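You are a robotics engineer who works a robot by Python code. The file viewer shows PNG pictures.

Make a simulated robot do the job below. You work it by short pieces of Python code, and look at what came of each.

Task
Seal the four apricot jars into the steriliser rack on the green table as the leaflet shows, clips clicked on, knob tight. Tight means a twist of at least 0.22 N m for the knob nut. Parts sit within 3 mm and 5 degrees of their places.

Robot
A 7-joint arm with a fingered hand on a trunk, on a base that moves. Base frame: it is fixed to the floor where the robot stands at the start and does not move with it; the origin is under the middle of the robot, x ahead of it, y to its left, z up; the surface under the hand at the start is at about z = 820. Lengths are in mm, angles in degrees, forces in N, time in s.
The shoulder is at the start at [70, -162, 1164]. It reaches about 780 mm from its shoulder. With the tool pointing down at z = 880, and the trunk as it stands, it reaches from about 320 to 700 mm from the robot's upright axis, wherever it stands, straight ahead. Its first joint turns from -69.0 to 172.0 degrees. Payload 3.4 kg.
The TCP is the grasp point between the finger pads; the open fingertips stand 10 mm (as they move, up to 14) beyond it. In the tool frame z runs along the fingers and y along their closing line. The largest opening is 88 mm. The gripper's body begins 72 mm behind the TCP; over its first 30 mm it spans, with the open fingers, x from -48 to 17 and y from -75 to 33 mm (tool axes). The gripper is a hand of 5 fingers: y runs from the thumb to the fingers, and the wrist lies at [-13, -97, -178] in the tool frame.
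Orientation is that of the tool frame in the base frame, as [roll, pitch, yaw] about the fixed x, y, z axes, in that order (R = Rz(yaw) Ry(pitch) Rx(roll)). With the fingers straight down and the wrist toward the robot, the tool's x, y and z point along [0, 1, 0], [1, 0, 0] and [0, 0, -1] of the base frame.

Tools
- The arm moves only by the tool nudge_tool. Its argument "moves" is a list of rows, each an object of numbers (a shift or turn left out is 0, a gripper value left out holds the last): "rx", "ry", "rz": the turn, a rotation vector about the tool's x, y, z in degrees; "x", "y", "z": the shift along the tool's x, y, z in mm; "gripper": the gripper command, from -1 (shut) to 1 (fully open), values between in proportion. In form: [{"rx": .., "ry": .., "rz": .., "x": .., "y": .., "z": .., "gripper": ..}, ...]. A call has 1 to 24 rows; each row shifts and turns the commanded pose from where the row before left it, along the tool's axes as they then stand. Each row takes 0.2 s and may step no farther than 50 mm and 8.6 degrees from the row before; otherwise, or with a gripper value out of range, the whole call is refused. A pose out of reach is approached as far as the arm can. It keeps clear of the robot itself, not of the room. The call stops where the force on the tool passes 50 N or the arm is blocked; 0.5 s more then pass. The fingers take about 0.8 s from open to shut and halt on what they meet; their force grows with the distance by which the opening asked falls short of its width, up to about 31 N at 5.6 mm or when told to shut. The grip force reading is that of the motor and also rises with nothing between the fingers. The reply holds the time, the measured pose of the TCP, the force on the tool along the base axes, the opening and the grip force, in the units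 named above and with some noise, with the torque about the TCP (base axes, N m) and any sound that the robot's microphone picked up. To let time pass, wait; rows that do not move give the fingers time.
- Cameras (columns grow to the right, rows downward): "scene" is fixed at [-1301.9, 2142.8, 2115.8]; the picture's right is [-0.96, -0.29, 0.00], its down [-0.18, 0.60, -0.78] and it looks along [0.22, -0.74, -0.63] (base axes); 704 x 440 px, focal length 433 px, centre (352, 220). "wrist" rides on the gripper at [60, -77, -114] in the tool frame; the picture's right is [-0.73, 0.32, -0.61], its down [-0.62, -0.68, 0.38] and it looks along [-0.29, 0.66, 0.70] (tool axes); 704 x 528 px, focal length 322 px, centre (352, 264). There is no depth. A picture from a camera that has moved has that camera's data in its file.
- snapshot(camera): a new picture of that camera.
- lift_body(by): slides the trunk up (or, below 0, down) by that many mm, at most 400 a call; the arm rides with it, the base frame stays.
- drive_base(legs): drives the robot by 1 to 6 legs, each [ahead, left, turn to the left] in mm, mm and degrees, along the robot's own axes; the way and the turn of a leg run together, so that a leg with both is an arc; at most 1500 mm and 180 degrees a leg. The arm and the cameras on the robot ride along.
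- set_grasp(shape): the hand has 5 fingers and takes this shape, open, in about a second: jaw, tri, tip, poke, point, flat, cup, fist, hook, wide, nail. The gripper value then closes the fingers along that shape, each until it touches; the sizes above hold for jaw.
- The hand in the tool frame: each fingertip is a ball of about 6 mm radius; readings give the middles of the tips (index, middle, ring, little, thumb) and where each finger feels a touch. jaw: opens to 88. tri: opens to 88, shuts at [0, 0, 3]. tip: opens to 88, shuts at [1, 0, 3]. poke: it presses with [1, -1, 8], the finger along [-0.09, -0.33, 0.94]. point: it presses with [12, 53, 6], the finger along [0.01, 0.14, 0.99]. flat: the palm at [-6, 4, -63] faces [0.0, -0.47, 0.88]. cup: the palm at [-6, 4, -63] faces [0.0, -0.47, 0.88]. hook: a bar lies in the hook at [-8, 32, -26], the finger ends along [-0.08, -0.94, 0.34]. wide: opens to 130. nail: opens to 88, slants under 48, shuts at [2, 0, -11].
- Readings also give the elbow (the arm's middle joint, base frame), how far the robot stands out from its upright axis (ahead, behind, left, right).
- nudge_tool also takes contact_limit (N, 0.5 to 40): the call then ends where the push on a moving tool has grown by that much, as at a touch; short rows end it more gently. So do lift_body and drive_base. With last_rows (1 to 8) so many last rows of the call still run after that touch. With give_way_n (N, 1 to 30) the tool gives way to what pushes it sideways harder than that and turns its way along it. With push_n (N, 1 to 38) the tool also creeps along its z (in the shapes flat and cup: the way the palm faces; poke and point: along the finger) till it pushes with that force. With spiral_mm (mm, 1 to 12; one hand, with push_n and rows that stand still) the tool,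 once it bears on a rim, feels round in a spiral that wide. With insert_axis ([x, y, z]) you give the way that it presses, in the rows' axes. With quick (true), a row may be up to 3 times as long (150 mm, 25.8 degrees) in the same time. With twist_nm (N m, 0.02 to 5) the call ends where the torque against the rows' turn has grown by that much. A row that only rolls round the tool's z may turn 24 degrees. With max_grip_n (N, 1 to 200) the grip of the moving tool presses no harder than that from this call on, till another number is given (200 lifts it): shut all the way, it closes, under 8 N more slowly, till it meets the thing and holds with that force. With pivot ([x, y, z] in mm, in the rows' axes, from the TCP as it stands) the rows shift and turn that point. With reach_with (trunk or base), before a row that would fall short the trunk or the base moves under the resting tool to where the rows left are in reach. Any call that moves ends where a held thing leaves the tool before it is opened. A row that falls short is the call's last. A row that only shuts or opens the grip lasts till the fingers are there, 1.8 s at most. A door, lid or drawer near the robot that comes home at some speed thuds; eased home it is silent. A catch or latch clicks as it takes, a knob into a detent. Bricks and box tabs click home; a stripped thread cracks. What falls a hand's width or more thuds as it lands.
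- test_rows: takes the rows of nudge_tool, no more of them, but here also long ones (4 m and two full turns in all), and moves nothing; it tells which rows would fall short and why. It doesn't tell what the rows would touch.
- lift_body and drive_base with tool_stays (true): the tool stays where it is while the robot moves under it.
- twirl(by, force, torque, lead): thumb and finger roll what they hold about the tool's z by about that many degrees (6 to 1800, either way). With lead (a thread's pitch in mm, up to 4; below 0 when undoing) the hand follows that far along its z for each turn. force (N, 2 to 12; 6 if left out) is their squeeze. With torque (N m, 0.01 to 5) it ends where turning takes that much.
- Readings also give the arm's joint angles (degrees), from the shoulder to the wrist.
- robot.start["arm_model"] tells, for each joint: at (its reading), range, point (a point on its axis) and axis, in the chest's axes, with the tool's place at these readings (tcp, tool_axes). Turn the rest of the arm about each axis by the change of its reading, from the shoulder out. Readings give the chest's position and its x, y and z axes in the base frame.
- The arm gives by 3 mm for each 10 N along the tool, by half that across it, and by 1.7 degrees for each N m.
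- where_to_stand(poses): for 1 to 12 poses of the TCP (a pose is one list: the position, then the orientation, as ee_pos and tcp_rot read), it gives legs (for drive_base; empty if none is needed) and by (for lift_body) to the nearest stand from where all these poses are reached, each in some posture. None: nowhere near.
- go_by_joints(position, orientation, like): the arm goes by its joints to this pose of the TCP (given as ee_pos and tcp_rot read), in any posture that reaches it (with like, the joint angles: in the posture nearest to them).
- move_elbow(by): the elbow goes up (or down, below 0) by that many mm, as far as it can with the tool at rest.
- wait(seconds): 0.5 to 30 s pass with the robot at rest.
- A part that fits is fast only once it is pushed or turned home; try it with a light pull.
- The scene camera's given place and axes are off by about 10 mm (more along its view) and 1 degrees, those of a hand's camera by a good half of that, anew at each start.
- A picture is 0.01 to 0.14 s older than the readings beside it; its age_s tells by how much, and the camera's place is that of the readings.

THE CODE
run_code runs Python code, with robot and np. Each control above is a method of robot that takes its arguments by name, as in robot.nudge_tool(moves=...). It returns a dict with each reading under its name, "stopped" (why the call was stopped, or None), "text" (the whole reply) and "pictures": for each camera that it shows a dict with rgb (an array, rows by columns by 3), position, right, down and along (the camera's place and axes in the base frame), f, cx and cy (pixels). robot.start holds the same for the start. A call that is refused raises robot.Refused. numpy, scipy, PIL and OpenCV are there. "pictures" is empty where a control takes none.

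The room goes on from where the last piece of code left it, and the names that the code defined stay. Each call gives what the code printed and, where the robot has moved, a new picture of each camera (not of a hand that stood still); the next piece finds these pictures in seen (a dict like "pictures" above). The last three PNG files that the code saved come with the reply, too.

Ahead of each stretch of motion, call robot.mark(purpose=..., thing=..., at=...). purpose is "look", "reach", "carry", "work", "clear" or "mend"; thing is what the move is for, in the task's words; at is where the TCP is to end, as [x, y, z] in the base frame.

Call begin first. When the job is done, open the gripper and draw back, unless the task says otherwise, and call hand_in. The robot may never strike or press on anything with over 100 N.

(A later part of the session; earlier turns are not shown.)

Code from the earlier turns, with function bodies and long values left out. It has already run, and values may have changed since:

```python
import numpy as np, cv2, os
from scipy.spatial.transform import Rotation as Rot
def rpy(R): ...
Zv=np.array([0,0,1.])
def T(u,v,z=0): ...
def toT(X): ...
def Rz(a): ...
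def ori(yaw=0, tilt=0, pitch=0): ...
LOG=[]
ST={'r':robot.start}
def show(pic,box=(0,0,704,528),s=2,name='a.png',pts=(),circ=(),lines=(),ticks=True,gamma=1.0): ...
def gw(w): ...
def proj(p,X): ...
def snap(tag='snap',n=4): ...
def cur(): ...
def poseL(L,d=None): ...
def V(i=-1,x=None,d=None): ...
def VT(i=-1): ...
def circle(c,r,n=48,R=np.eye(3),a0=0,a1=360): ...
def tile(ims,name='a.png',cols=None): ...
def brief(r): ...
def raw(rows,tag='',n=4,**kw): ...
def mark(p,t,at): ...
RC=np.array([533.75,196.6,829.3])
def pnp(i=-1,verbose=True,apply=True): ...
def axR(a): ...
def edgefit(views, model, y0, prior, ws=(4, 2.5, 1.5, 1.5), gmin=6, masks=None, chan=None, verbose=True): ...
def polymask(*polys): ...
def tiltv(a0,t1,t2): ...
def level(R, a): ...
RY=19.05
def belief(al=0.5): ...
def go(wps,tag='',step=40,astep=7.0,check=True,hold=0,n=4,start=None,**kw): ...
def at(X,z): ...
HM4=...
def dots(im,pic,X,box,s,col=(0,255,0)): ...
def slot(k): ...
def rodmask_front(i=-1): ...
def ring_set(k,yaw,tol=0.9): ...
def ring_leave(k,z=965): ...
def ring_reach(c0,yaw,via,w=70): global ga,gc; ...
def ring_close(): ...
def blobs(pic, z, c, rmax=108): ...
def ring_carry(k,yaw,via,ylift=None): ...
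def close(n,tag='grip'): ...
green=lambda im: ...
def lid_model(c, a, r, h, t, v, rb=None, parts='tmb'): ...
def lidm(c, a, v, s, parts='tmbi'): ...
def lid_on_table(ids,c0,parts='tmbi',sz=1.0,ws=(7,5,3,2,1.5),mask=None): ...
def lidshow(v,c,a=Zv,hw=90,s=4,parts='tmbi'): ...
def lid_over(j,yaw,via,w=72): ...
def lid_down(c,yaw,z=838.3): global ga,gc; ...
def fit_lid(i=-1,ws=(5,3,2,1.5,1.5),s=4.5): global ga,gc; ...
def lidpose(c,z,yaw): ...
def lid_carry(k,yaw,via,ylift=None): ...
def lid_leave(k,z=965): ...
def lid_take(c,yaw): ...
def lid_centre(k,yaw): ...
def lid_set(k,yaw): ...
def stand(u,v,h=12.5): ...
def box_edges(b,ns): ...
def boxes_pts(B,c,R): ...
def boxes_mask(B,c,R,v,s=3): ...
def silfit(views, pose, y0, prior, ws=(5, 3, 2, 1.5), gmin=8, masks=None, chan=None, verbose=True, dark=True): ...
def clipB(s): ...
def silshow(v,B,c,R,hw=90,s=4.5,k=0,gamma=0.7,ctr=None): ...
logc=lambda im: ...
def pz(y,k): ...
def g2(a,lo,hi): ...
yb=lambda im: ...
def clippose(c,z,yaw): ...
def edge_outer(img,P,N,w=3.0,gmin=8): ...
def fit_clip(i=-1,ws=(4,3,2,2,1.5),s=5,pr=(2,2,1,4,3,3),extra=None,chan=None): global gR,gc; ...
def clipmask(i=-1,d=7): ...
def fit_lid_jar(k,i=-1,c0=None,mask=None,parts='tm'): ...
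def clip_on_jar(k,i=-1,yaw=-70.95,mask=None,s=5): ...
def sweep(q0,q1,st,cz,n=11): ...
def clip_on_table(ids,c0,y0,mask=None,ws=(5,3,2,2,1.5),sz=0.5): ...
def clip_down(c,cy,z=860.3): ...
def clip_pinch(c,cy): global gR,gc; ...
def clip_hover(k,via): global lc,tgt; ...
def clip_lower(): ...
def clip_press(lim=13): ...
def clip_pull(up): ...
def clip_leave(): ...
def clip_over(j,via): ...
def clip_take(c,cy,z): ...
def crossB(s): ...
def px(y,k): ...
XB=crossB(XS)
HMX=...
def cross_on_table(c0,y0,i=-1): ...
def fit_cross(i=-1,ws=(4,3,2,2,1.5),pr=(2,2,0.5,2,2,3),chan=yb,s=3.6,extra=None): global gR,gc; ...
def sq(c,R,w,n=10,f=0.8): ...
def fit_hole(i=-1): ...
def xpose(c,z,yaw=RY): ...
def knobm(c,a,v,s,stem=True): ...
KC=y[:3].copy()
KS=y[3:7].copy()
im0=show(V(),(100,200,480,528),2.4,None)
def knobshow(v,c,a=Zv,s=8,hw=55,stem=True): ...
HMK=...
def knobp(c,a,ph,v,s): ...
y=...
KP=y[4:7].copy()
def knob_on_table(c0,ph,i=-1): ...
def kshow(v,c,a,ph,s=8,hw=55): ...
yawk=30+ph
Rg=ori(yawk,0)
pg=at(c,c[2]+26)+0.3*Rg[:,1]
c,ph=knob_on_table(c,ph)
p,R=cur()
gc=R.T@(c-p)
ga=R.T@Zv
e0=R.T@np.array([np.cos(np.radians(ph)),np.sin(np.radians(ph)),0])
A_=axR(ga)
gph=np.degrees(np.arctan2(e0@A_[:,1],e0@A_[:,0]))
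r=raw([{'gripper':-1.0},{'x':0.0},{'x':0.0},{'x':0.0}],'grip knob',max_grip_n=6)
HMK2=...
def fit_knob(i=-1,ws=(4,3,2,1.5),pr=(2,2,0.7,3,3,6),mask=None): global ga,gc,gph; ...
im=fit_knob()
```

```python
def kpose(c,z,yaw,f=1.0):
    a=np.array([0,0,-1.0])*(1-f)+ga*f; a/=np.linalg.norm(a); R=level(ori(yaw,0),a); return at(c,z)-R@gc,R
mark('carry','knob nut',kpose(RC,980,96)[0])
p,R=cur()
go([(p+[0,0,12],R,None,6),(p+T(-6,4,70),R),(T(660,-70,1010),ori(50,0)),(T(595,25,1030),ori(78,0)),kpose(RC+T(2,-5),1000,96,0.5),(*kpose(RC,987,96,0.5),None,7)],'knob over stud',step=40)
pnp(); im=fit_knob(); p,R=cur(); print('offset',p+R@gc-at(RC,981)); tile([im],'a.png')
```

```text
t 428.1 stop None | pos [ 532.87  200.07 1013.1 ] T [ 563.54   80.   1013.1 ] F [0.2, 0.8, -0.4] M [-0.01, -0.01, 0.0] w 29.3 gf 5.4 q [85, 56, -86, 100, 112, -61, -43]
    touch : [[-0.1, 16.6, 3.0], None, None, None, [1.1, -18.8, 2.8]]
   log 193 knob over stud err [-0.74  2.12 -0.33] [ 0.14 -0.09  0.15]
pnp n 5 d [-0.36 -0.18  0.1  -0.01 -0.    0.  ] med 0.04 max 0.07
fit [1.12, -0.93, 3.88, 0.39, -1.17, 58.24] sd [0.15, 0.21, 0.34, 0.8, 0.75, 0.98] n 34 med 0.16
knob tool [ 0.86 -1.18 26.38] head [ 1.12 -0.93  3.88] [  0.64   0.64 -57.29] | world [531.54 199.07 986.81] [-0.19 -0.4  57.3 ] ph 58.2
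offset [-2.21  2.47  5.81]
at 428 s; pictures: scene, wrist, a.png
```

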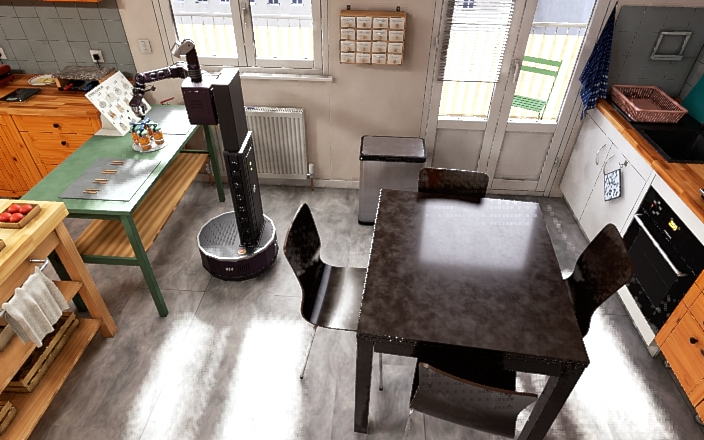

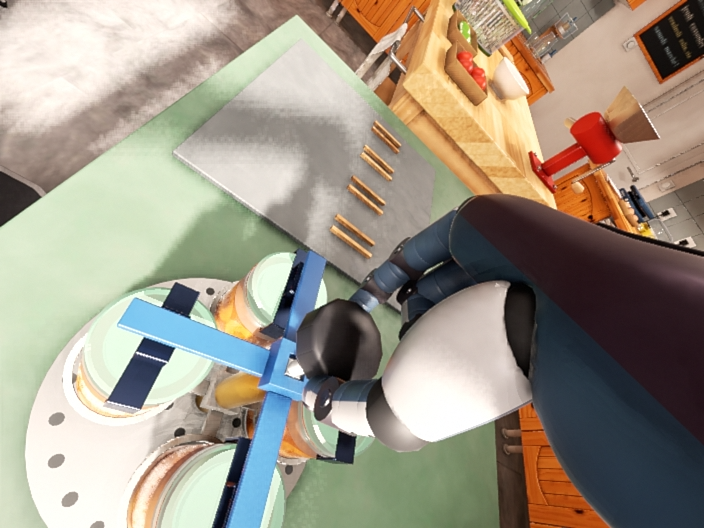

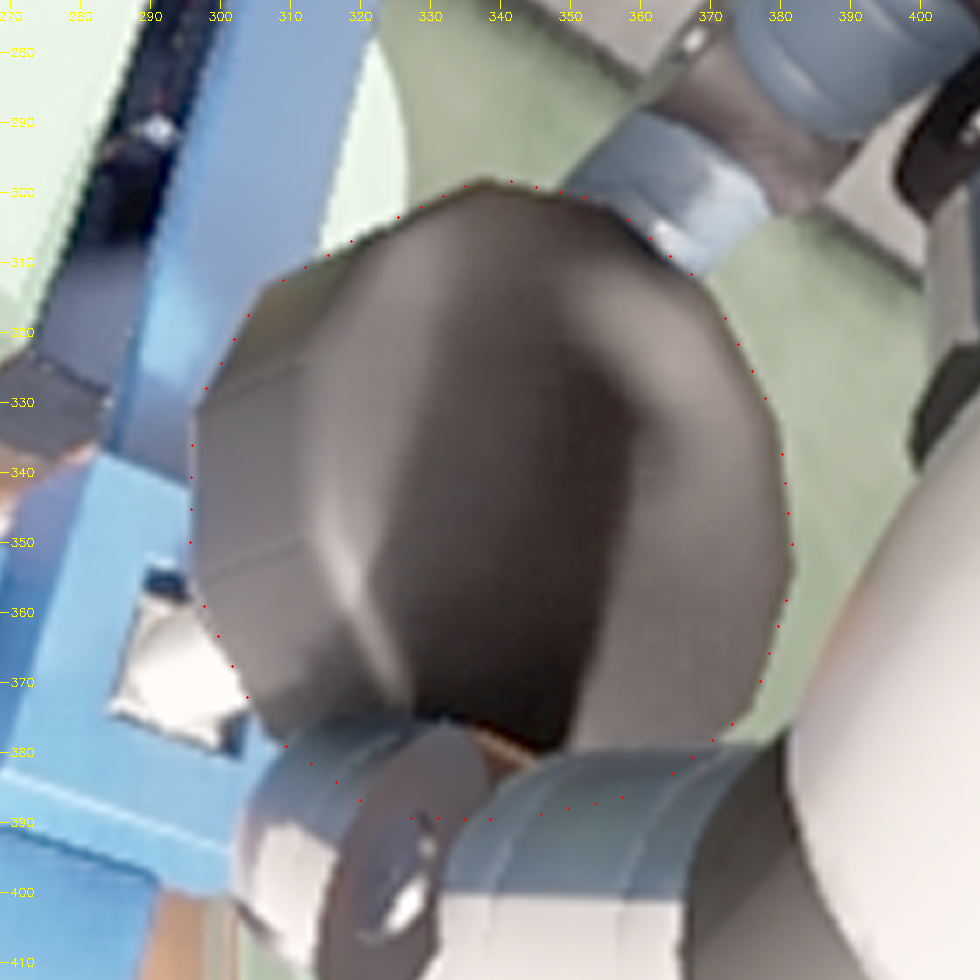

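```python
go([kpose(RC,983.5,96)],'centre',step=2.5,hold=1,start=belief(0.25))
pnp(); im=fit_knob(); p,R=cur(); print('offset',p+R@gc-at(RC,981))
def cross_here(i=-1):
    km=np.zeros((528,704),np.uint8); v=VT(i); X=np.vstack([circle(gc+ga*z,r_,24,axR(ga)) for z,r_ in ((0,9.5),(16,20),(29,20))]); cv2.fillConvexPoly(km,cv2.convexHull(proj(v,X).astype(np.int32)),1)
    y=silfit([V(i)],lambda y,k:(XB,y[:3],Rz(y[3])@Rot.from_rotvec([y[4],y[5],0],degrees=True).as_matrix()),[533.9,197.0,956.2,18.7,0,0],[1,1,0.5,2,1,1],masks=[HMK2|cv2.dilate(km,np.ones((5,5),np.uint8))],chan=yb,gmin=4,ws=(4,3,2,1.5)); print('cross',y[:3]-at(RC,956),y[3:]); return y
cross_here(); tile([im],'a.png')
```

```text
t 428.9 stop None | pos [ 535.11  197.79 1010.25] T [ 565.23   77.28 1010.25] F [0.6, 0.3, 0.7] M [0.02, 0.01, 0.0] w 29.2 gf 6.0 q [85, 55, -86, 99, 112, -62, -44]
    touch : [[0.3, 18.2, 4.5], None, None, None, [0.2, -19.3, 3.3]]
   log 194 centre err [0.3  0.18 0.37] [-0.2   0.14  0.21]
pnp n 5 d [-0.19 -0.13 -0.07  0.    0.04 -0.04] med 0.06 max 0.07
fit [0.73, -1.02, 3.87, -0.76, -0.06, 59.72] sd [0.16, 0.21, 0.34, 0.79, 0.77, 0.95] n 34 med 0.18
knob tool [ 0.18 -1.25 26.36] head [ 0.73 -1.02  3.87] [  1.4    0.57 -57.28] | world [534.47 196.56 983.81] [-0.56  0.05 57.3 ] ph 59.7
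offset [ 0.72 -0.04  2.81]
fit [533.92, 196.86, 956.33, 18.78, -0.06, 0.46] sd [0.04, 0.08, 0.14, 0.08, 0.15, 0.3] n 128 med 0.21
cross [0.17 0.26 0.33] [18.78 -0.06  0.46]
at 429 s; pictures: scene, wrist, a.png
```

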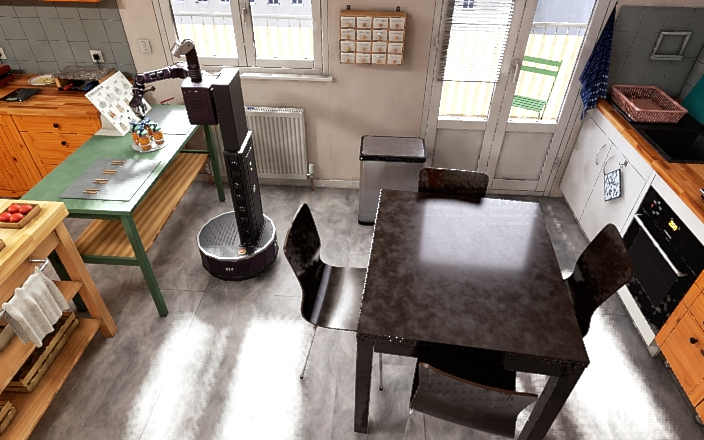

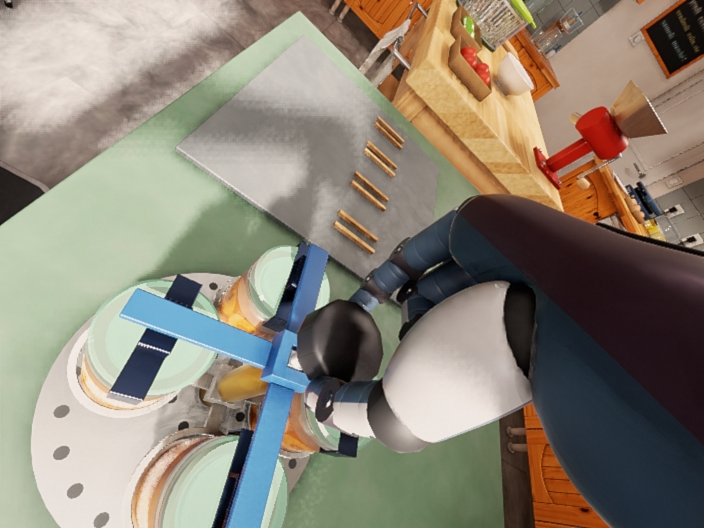

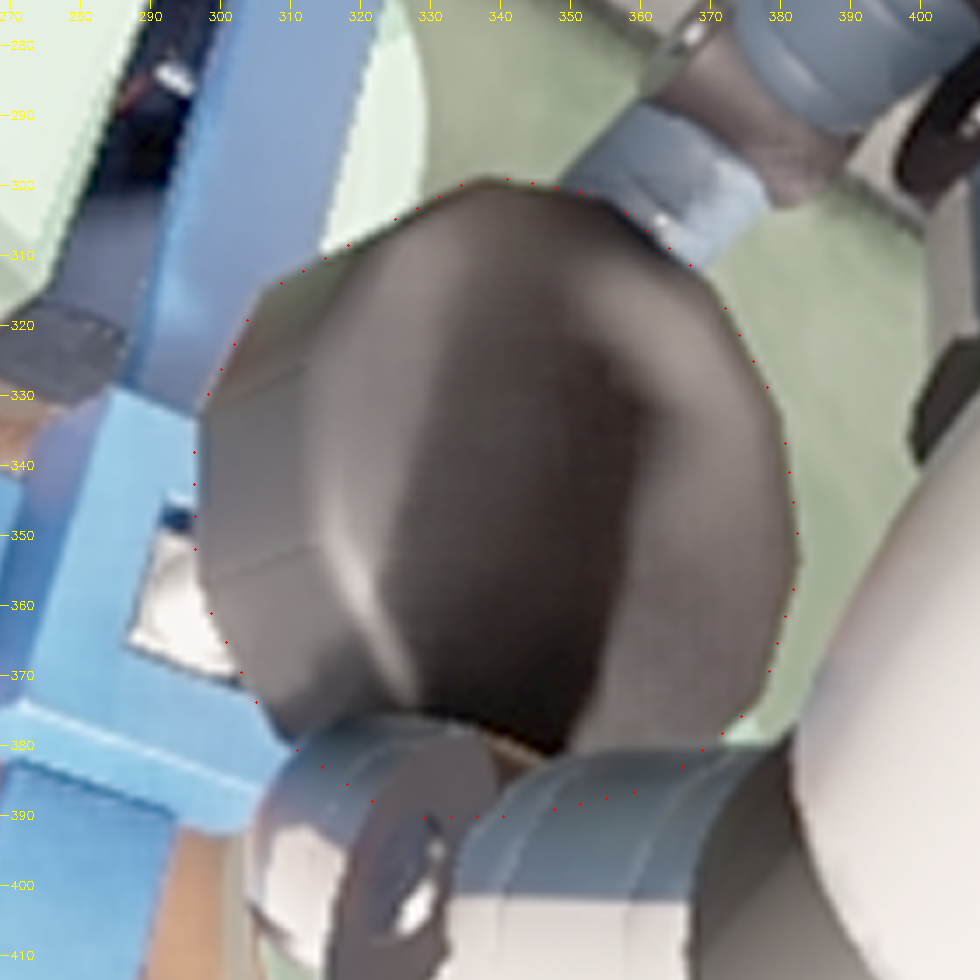

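```python
p,R=cur()
go([(p+[-0.4,0,-1.5],R),(p+[-0.4,0,-14],R,None,1.25)],'knob on stud',contact_limit=2.5,hold=2,start=(p,R))
pnp(); im=fit_knob(); p,R=cur(); print('offset',p+R@gc-at(RC,981)); tile([im],'a.png')
```

```text
t 431.0 stop stopped in row 8: the force on the tool changed by as much as was asked; the commanded pose now lies on the row's line, as far along as the tool got | pos [ 533.97  197.79 1001.42] T [ 564.12   77.53 1001.42] F [-0.7, 0.2, -1.2] M [0.03, -0.02, 0.0] w 29.2 gf 6.0 q [84, 55, -86, 99, 112, -61, -44]
    touch : [[-0.2, 17.2, 4.0], None, None, None, [0.8, -19.0, 3.1]]
    stopped in row 8 : the force on the tool changed by as much as was asked; the commanded pose now lies on the row's line, as far along as the tool got
   log 195 knob on stud err [-0.55  0.13  5.24] [-0.02 -0.07  0.05]
pnp n 5 d [ 0.09 -0.25  0.25  0.01  0.02 -0.03] med 0.03 max 0.06
fit [0.74, -0.76, 3.99, -0.11, 0.31, 59.79] sd [0.14, 0.18, 0.31, 0.73, 0.71, 0.89] n 35 med 0.07
knob tool [ 0.15 -1.11 26.48] head [ 0.74 -0.76  3.99] [  1.51   0.88 -57.27] | world [533.64 196.59 975.18] [-0.76  0.36 57.29] ph 59.8
offset [-0.11 -0.01 -5.82]
at 431 s; pictures: scene, wrist, a.png
```

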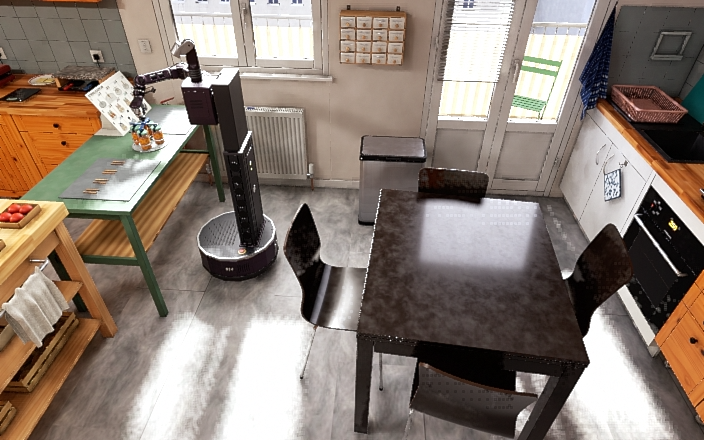

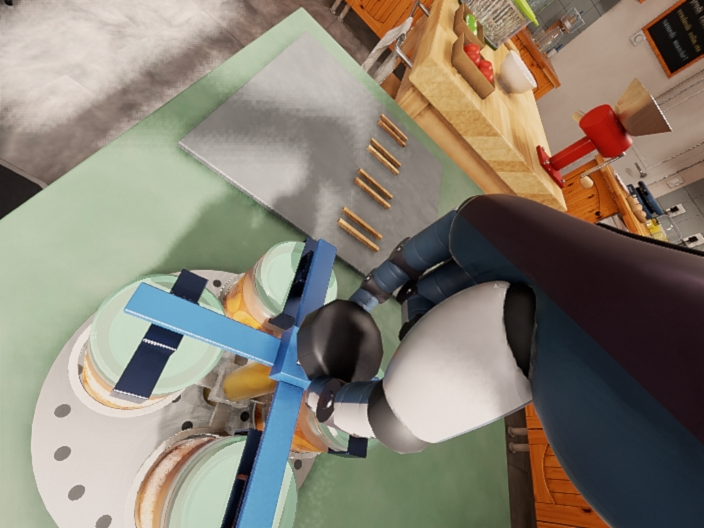

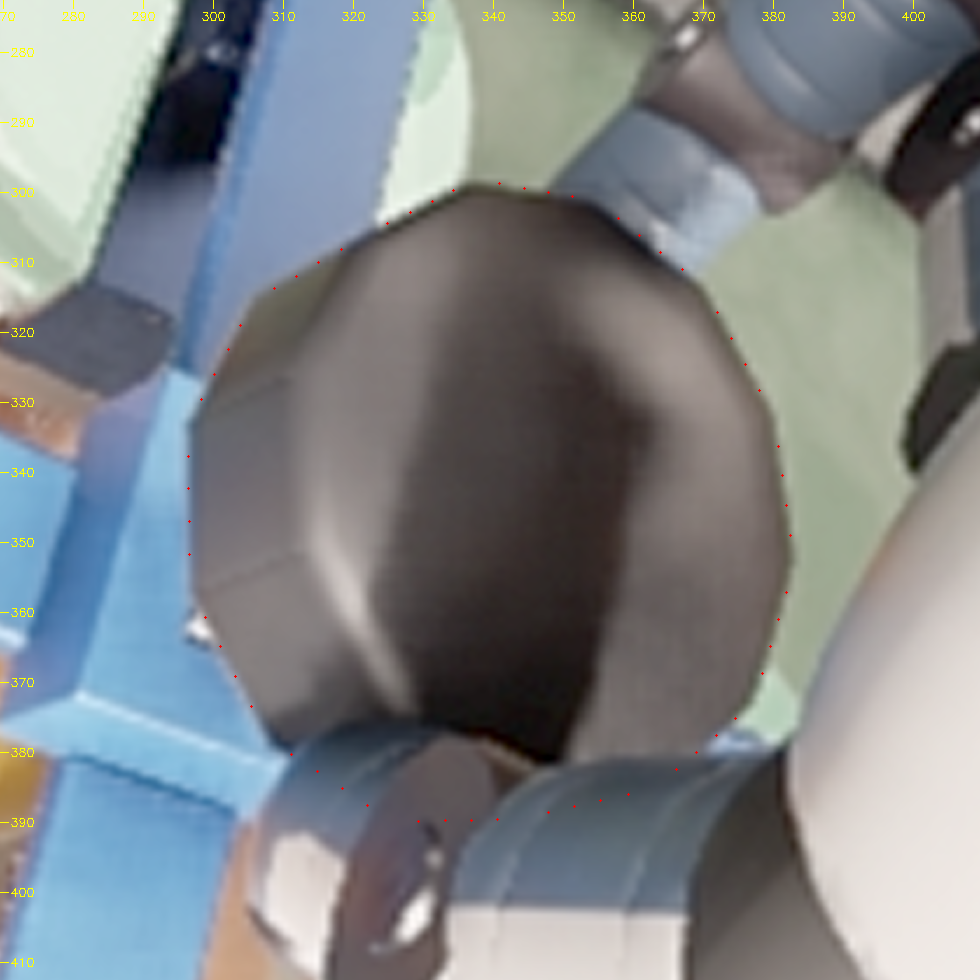

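```python
p,R=cur(); mark('work','knob nut',p-[0,0,5.7]); z0=(p+R@gc)[2]
def twirl(**kw):
    r=robot.twirl(**kw); ST['r']=r; ST['tgt']=None; snap('twirl'); print(r['text']); return r
def knob_world(c0,i=-1,mask=None,pr=(0.7,0.7,1.5,2,2,20)):
    best=None
    for ph0 in (0,10,20):
        y=edgefit([V(i)],lambda y,v:knobp(y[:3],tiltv(Zv,*y[3:5]),y[5],v,KP),[*c0,0,0,ph0],pr,chan=logc,gmin=5,ws=(4,3,2,1.5),masks=[HMK2 if mask is None else mask],verbose=False)
        X,_,ok=knobp(y[:3],tiltv(Zv,*y[3:5]),y[5],V(i),KP); Q,N,o=ST['obs'][0]; e=np.mean(np.minimum(np.abs(((proj(V(i),X)-Q)*N).sum(1)[o]),1))
        if best is None or e<best[0]: best=(e,y,o.sum())
    e,y,n=best; print('knob',y[:3]-at(RC,969.5),'tilt',y[3:5],'ph %.1f'%(y[5]%30),'e %.2f'%e,n); return y,kshow(V(i),y[:3],tiltv(Zv,*y[3:5]),y[5],hw=70,s=7)
y,im0=knob_world(at(RC,975.2))
r=twirl(by=360,force=6,torque=0.12,lead=1.25)
pnp(); y,im=knob_world(at(RC,974.2)); tile([im],'a.png')
```

```text
knob [-0.09  0.03  5.66] tilt [-0.77  0.32] ph 5.9 e 0.10 35
t: 451.5
ee_pos: [536.0, 196.2, 1000.6]
tcp_rot: [179.6, -0.8, -173.8]
force: [-0.5, 0.2, 0.2]
ft_torque: [-0.05, 0.0, -0.01]
gripper_width: 38.0
grasp_force: 0.0
shape: tip
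fingertips: [[4.7, 25.7, 4.1], [-7.4, -1.8, -43.6], [-20.7, -5.4, -50.2], [-30.0, -4.9, -54.5], [-4.8, -26.9, 2.9]]
joint angles: [83.6, 55.4, -86.2, 99.1, 111.8, -60.8, -44.2]
elbow: [399.7, -107.7, 1184.6]
trunk travel left (down, up): [-691.0, 249.0]
robot x, y, heading: [34.7, 213.6, 15.2]
stands out: [533.0, 261.0, 261.0, 468.0]
chest position: [38.3, 208.7, 1203.9]
chest axes: [[0.9657, 0.2595, -0.0008], [-0.2595, 0.9657, 0.0019], [0.0012, -0.0016, 1.0]]
fingers rolled: 357.0
strokes: 10
pnp n 4 d [-0.37  0.12  0.33  0.01  0.01  0.01] med 0.03 max 0.04
knob [-0.11 -0.23  4.22] tilt [-0.79  0.65] ph 8.4 e 0.18 36
at 451 s; pictures: scene, wrist, a.png
```

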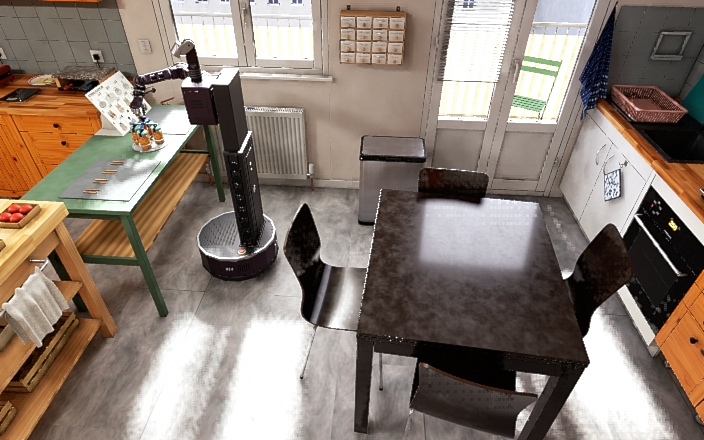

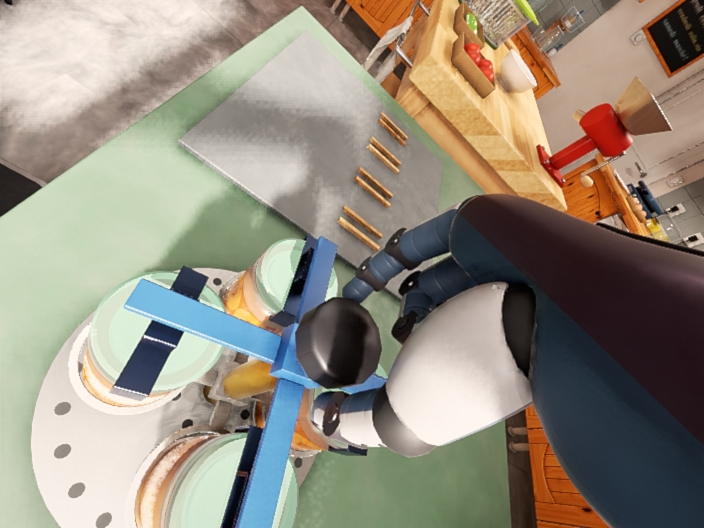

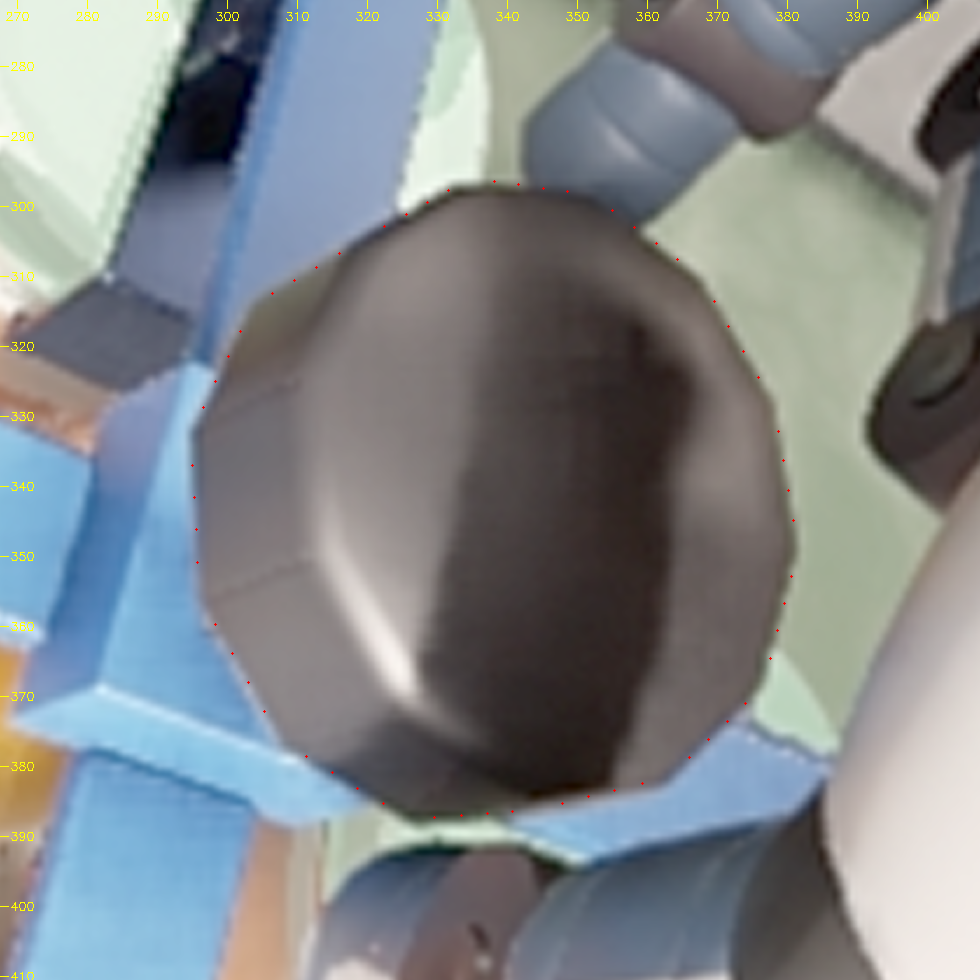

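```python
r=twirl(by=1500,force=6,torque=0.12,lead=1.25)
pnp(); p,R=cur(); y,im=knob_world(at(RC,p[2]-26.6)); print('knob in tool',R.T@(y[:3]-p)); tile([im],'a.png')
```

```text
t: 512.6
ee_pos: [534.0, 197.7, 998.1]
tcp_rot: [-180.0, -1.3, 162.8]
force: [-0.7, -0.4, 0.5]
mean force: [-0.01, 0.23, 0.31]
ft_torque: [-0.01, 0.01, 0.01]
gripper_width: 41.8
grasp_force: 0.1
shape: tip
fingertips: [[-0.3, 27.6, 4.1], [-6.3, -3.0, -38.7], [-20.8, -6.5, -47.2], [-29.8, -6.8, -51.9], [-0.3, -28.2, 2.0]]
joint angles: [84.6, 59.6, -88.6, 110.0, 93.2, -51.5, -9.5]
elbow: [387.2, -125.3, 1187.5]
trunk travel left (down, up): [-691.0, 249.0]
robot x, y, heading: [34.7, 213.6, 15.2]
stands out: [533.0, 261.0, 261.0, 481.0]
chest position: [38.2, 208.6, 1203.9]
chest axes: [[0.9657, 0.2596, -0.0007], [-0.2596, 0.9657, 0.0019], [0.0012, -0.0017, 1.0]]
fingers rolled: 829.0
strokes: 24
stopped: the twist at the wrist rose to the torque asked for
pnp n 6 d [ 0.44  0.24  0.37  0.01 -0.    0.01] med 0.03 max 0.1
knob [ 0.27 -0.03  0.47] tilt [-0.38  1.14] ph 10.8 e 0.21 34
knob in tool [-0.35 -0.82 28.79]
at 513 s; pictures: scene, wrist, a.png
```

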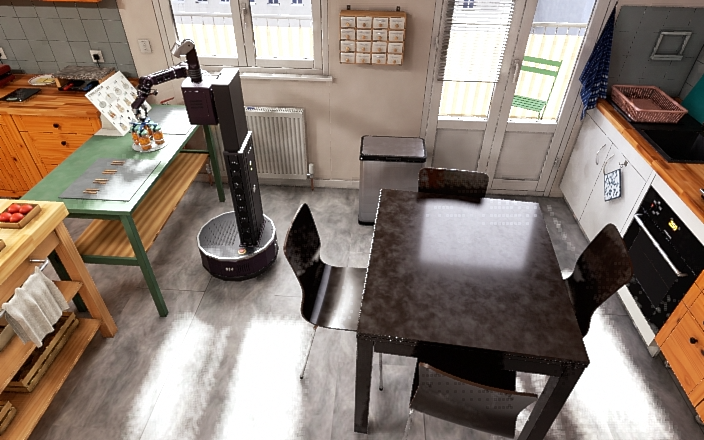

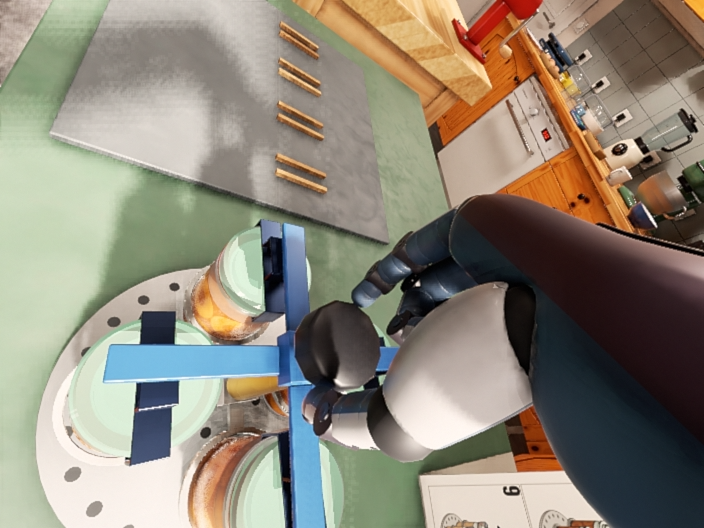

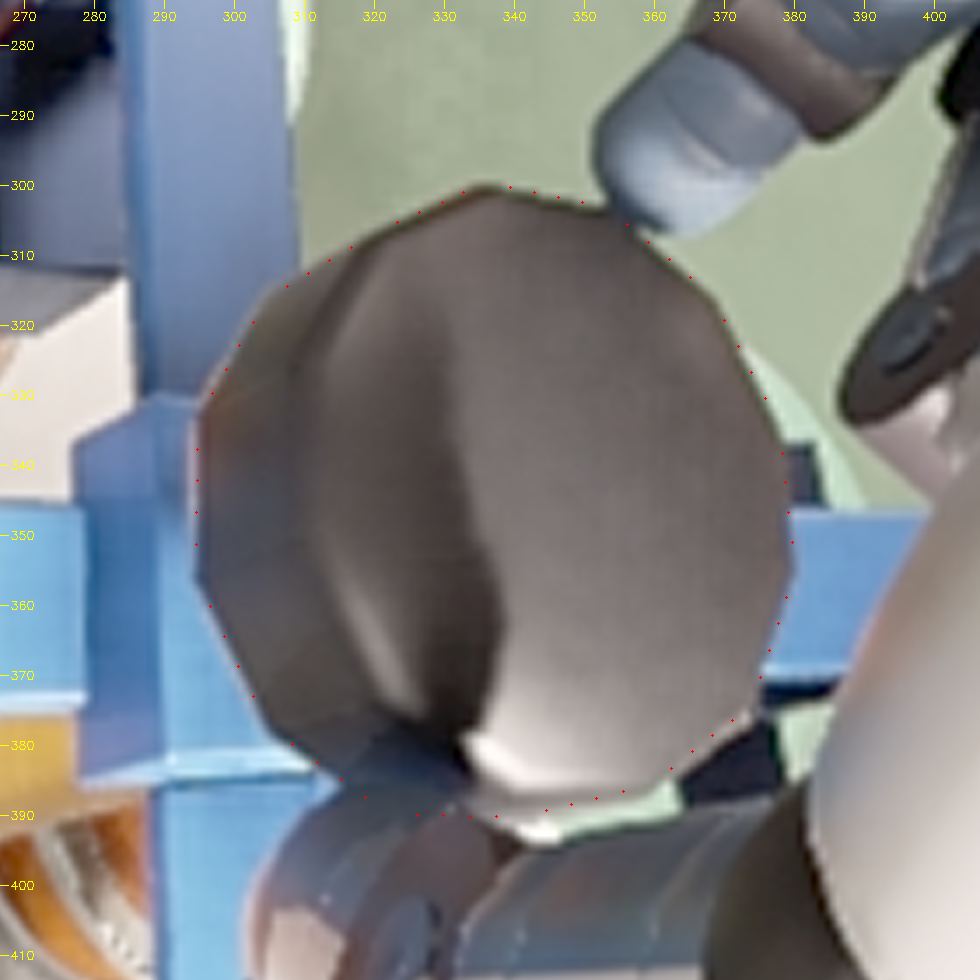

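```python
p,R=cur(); mark('work','knob nut',at(RC,995.8))
Rg=ori(rpy(R)[2]-90,0)
go([(at(RC,995.8)+0.5*Rg[:,1],Rg)],'lower tips',step=2,start=(p,R))
y0,_=knob_world(at(RC,970))
r=twirl(by=120,force=12,torque=0.32,lead=1.5)
pnp(); p,R=cur(); y,im=knob_world(at(RC,969.9)); print('knob in tool',R.T@(y[:3]-p)); tile([im],'a.png')
```

```text
t 513.3 stop None | pos [533.78 197.1  994.91] T [563.79  76.9  994.91] F [0.6, -0.5, 0.0] M [0.02, 0.05, -0.01] w 41.8 gf 0.0 q [84, 60, -89, 111, 91, -51, -9]
   log 198 lower tips err [-0.11  0.02 -0.89] [0.19 0.18 0.06]
knob [-0.87  0.51  2.51] tilt [-0.45 -1.56] ph 12.8 e 0.13 21
t: 532.3
ee_pos: [532.6, 206.6, 995.4]
tcp_rot: [179.7, 0.2, 94.7]
force: [-1.0, 0.9, 0.3]
mean force: [0.15, 2.39, -0.34]
ft_torque: [-0.01, -0.01, -0.02]
gripper_width: 42.0
grasp_force: 0.0
shape: tip
fingertips: [[0.1, 26.7, 3.1], [-6.3, -3.0, -38.7], [-20.8, -6.5, -47.2], [-29.8, -6.8, -51.9], [0.2, -26.9, 2.3]]
joint angles: [96.6, 47.6, -104.8, 126.4, 49.9, -81.0, 95.4]
elbow: [420.2, -68.7, 1220.0]
trunk travel left (down, up): [-691.0, 249.0]
robot x, y, heading: [34.7, 213.6, 15.2]
stands out: [522.0, 261.0, 261.0, 440.0]
chest position: [39.2, 209.2, 1202.8]
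chest axes: [[0.9657, 0.2597, -0.0007], [-0.2597, 0.9657, 0.0016], [0.0011, -0.0014, 1.0]]
fingers rolled: 120.0
strokes: 4
pnp n 5 d [-0.58  0.02  0.86 -0.    0.01 -0.01] med 0.07 max 0.13
knob [0.29 0.41 0.75] tilt [ 0.07 -0.07] ph 2.7 e 0.18 17
knob in tool [-9.51  1.78 25.4 ]
at 532 s; pictures: scene, wrist, a.png
```

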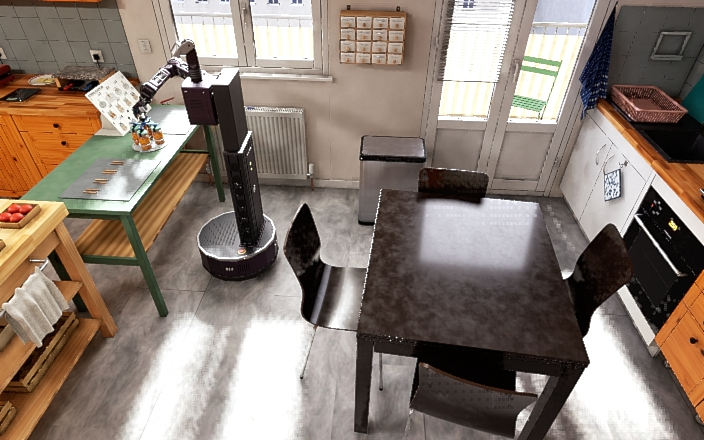

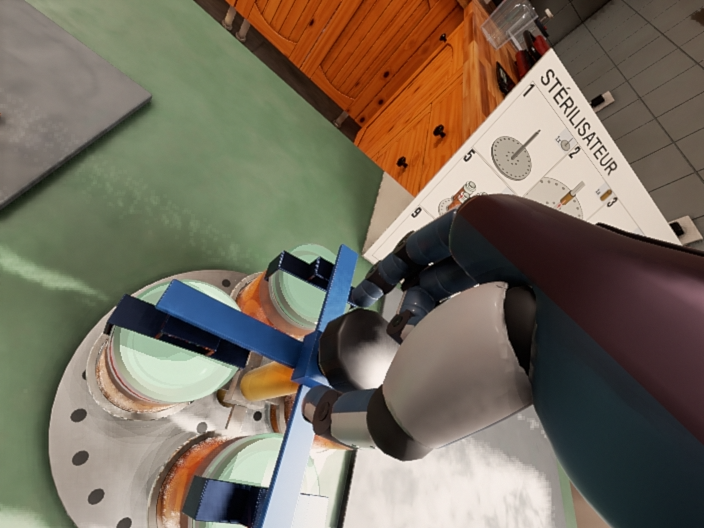

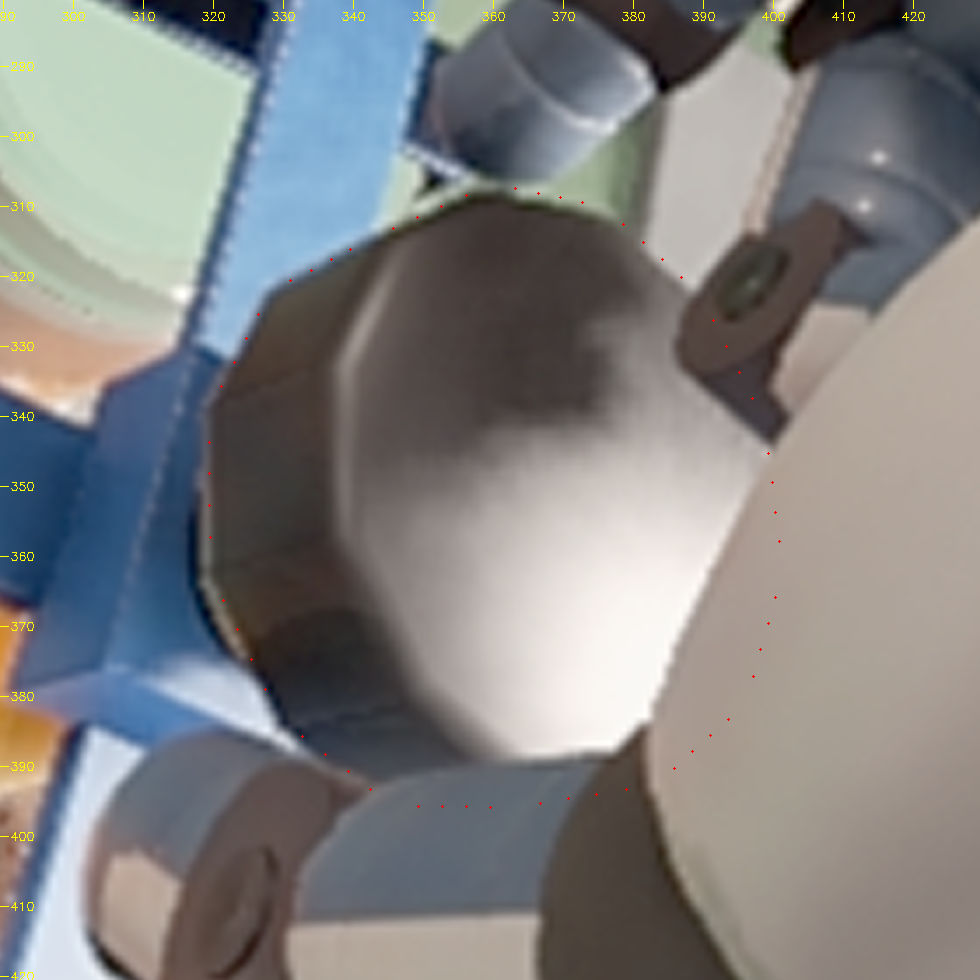

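```python
p,R=cur(); mark('mend','knob nut',at(RC,995.5))
go([(p+[0,-3,8],ori(10,0),gw(54)),(at(RC,1017),ori(32,0)),(at(RC,1020),ori(108,0))],'turn back',step=12,astep=8.0,start=(p,R))
r=robot.set_grasp(shape='tri'); ST['r']=r; ST['tgt']=None; snap('tri'); brief(r)
pnp(); y,im=knob_world(at(RC,969.9),mask=HM4,pr=(0.5,0.5,1.0,1,1,20)); tile([im],'a.png')
```

```text
t 535.7 stop None | pos [ 533.62  197.02 1019.89] T [ 563.62   76.86 1019.89] F [-0.3, -1.2, -0.6] M [0.02, 0.02, -0.02] w 53.0 gf 0.0 q [96, 52, -99, 94, 125, -64, -60]
   log 200 turn back err [-0.13  0.42 -0.11] [0.27 0.27 0.11]
t 536.6 stop None | pos [ 533.8   196.96 1019.34] T [ 563.77   76.76 1019.34] F [0.1, -0.7, -1.2] M [0.01, -0.01, 0.01] w 87.0 gf 0.1 q [96, 52, -99, 94, 125, -64, -60]
pnp n 6 d [ 0.26 -0.06  0.78  0.01 -0.01 -0.05] med 0.07 max 0.09
knob [ 0.06 -0.18  0.86] tilt [-0.05  0.08] ph 2.9 e 0.28 54
at 537 s; pictures: scene, wrist, a.png
```

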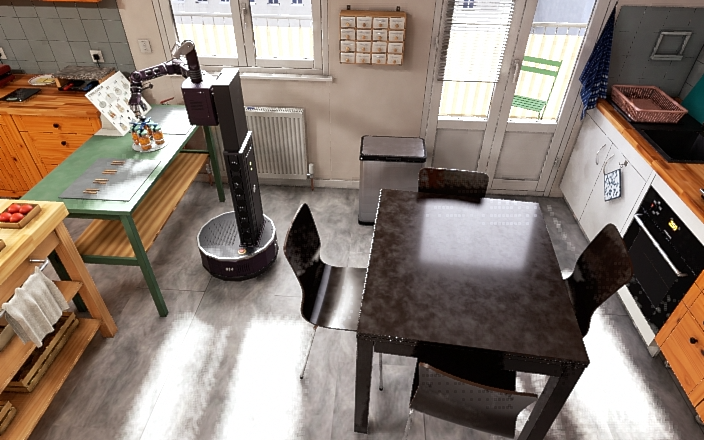

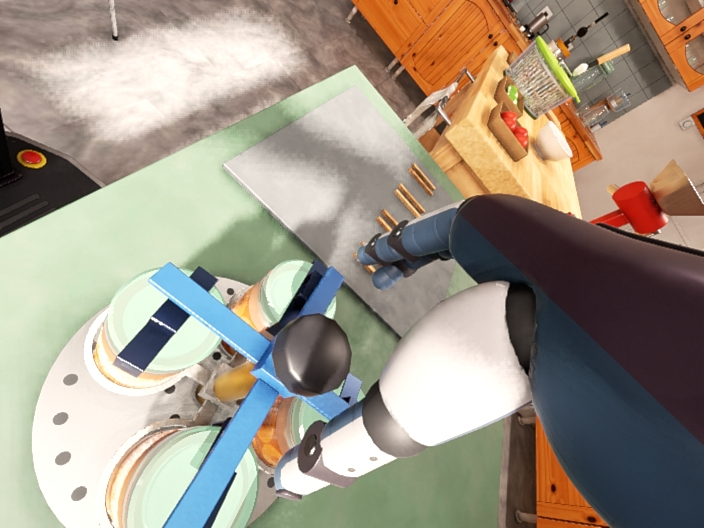

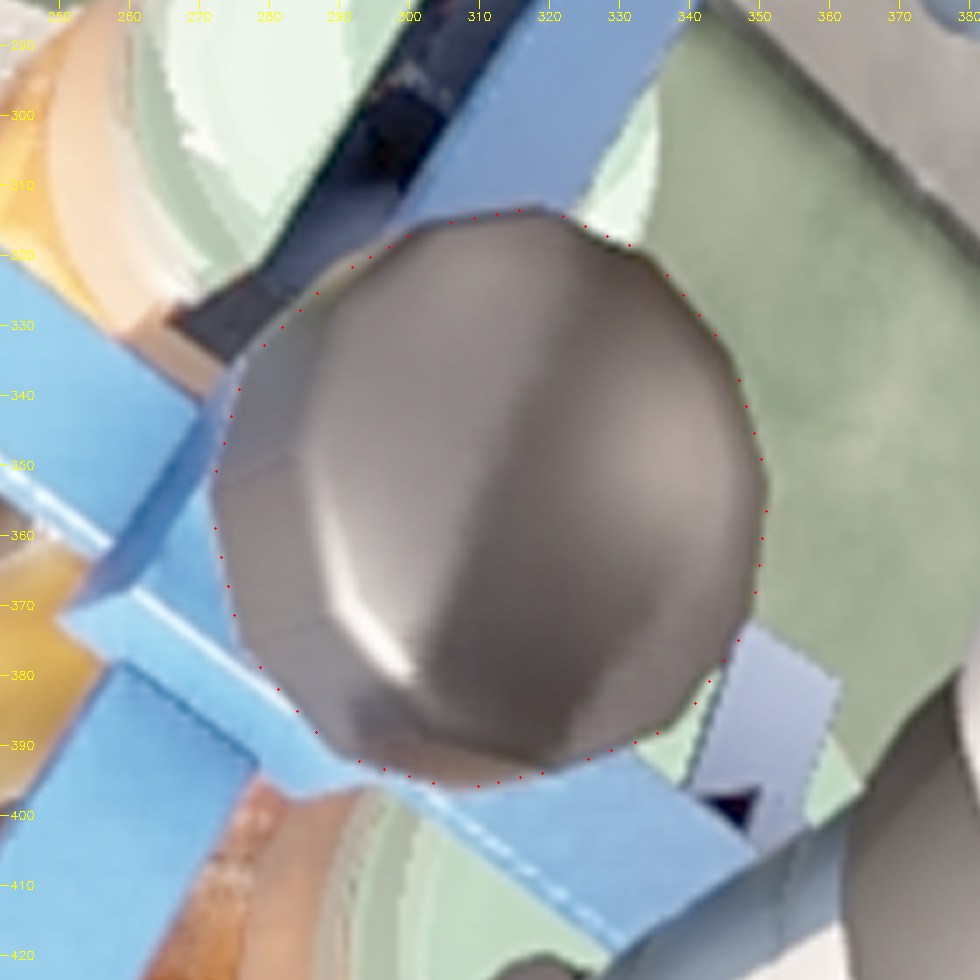

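```python
mark('work','knob nut',at(RC,995.7))
Rg=ori(108,0); pg=at(RC,995.6)+0.3*Rg[:,1]
go([(pg+[0,0,10],Rg,gw(50)),(pg,Rg,None,4)],'at knob',step=8,hold=1,start=cur())
pnp(); p,R=cur(); print('axis in tool',R.T@(at(RC,992.8)-p))
r=raw([{'gripper':-1.0},{'x':0.0},{'x':0.0},{'x':0.0}],'grip knob',max_grip_n=24); ST['tgt']=None; print(r['fingertips'])
show(V(),(240,250,440,450),4.5,'a.png',gamma=0.7)
```

```text
t 538.2 stop None | pos [535.05 195.76 994.99] T [564.74  75.31 994.99] F [-0.3, 0.3, 0.8] M [-0.01, 0.0, 0.0] w 50.1 gf 0.0 q [93, 52, -99, 94, 123, -62, -62]
   log 202 at knob err [ 1.4  -1.13 -0.61] [ 0.05 -0.22  0.11]
pnp n 6 d [ 0.01  0.13  0.39  0.01  0.02 -0.09] med 0.03 max 0.08
axis in tool [1.04 1.08 2.58]
t 540.4 stop None | pos [535.22 195.81 995.22] T [564.92  75.33 995.22] F [0.8, 1.4, -0.1] M [0.05, 0.01, -0.07] w 24.6 gf 23.6 q [93, 52, -99, 94, 123, -61, -61]
    mean force : [0.27, 0.5, 0.14]
    touch : [[8.5, 18.1, 4.3], [-5.5, 18.1, 5.1], None, None, [0.0, -17.0, 2.7]]
   log 203 grip knob
[[8.8, 21.2, 3.1], [-7.9, 20.3, 2.6], [-21.2, -4.9, -53.5], [-31.6, -5.9, -57.4], [0.6, -20.9, 2.7]]
at 540 s; pictures: scene, wrist, a.png
```

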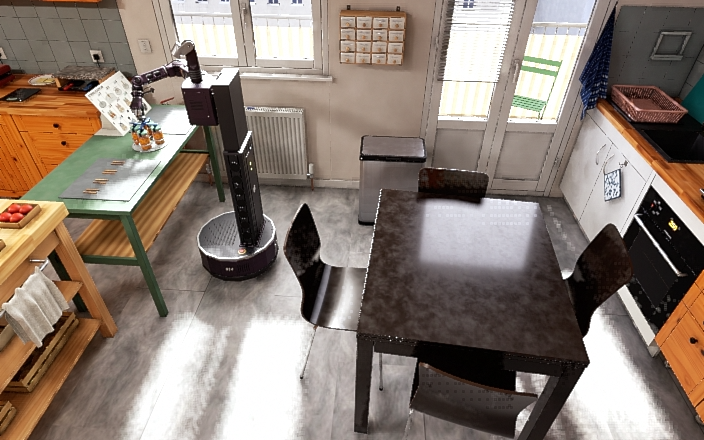

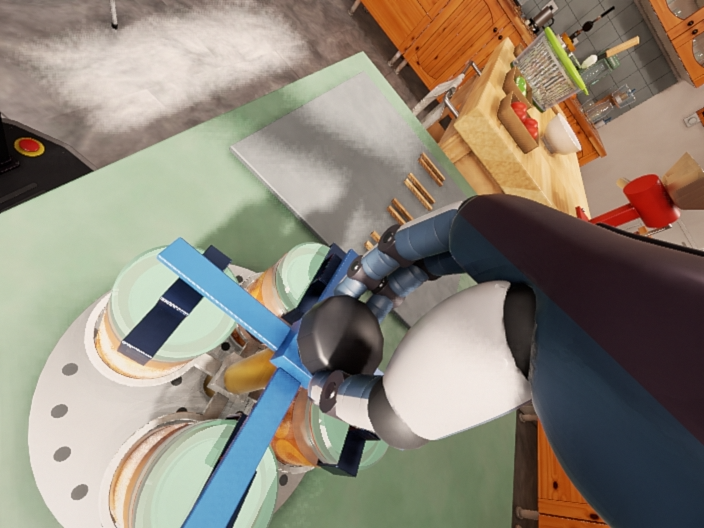

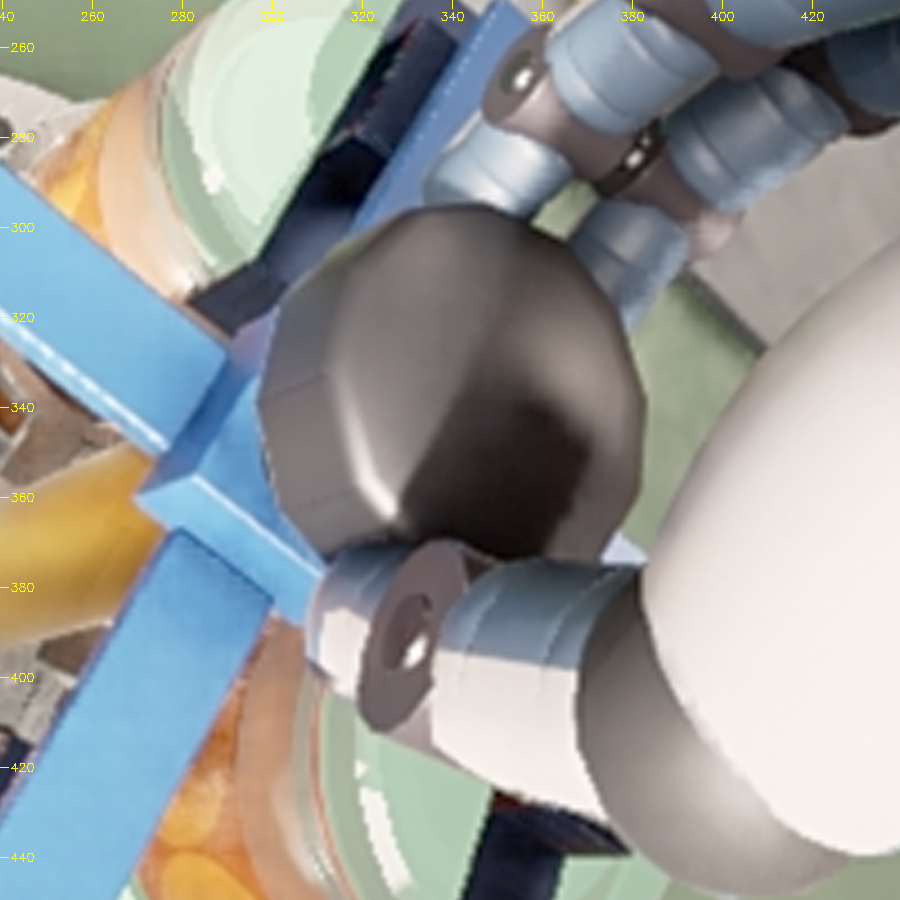

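```python
import inspect
rows=[{'rz':3.0}]*22
print(robot.test_rows(moves=rows)['text'])
mark('work','knob nut',[535.2,195.8,995.2])
r=raw(rows,'tighten',twist_nm=0.3,pivot=[1.0,1.1,0])
print(r['text'])
```

```text
every row is in reach
fingertips at the last pose, as now bent (base frame): [[544.0, 218.0, 993.0], [554.0, 204.0, 993.0], [544.0, 178.0, 1049.0], [550.0, 170.0, 1054.0], [518.0, 183.0, 992.0]]
t 542.9 stop stopped in row 8: the torque grew by the amount asked; the commanded pose is now the measured one | pos [535.21 196.47 995.9 ] T [565.05  75.97 995.9 ] F [2.5, -0.3, 0.6] M [0.02, 0.03, 0.34] w 23.6 gf 24.5 q [95, 57, -104, 104, 112, -48, -36]
    touch : [[6.7, 17.0, 3.5], [-5.5, 16.9, 3.3], None, None, [-2.2, -17.8, 2.8]]
    stopped in row 8 : the torque grew by the amount asked; the commanded pose is now the measured one
   log 204 tighten
t: 542.9
ee_pos: [535.5, 195.5, 996.0]
tcp_rot: [179.7, 0.0, 178.4]
force: [2.5, -0.3, 0.6]
ft_torque: [0.02, 0.03, 0.34]
gripper_width: 23.6
grasp_force: 24.5
shape: tri
fingertips: [[8.0, 20.1, 4.0], [-7.9, 20.3, 2.6], [-20.4, -3.9, -55.2], [-31.7, -3.8, -59.7], [-3.2, -21.4, 1.9]]
touch: [[6.7, 17.0, 3.5], [-5.5, 16.9, 3.3], -, -, [-2.2, -17.8, 2.8]]
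joint angles: [95.3, 57.0, -103.5, 104.0, 111.8, -48.3, -36.4]
elbow: [393.2, -112.9, 1215.4]
joints allow a turn about the tool's z of: [180.0, -70.0]
trunk travel left (down, up): [-692.0, 248.0]
robot x, y, heading: [34.8, 213.6, 15.2]
stands out: [532.0, 261.0, 261.0, 477.0]
chest position: [39.8, 209.3, 1206.8]
chest axes: [[0.9657, 0.2596, -0.0014], [-0.2596, 0.9657, 0.002], [0.0018, -0.0016, 1.0]]
stopped in row 8: the torque grew by the amount asked; the commanded pose is now the measured one
at 543 s; pictures: scene, wrist
```

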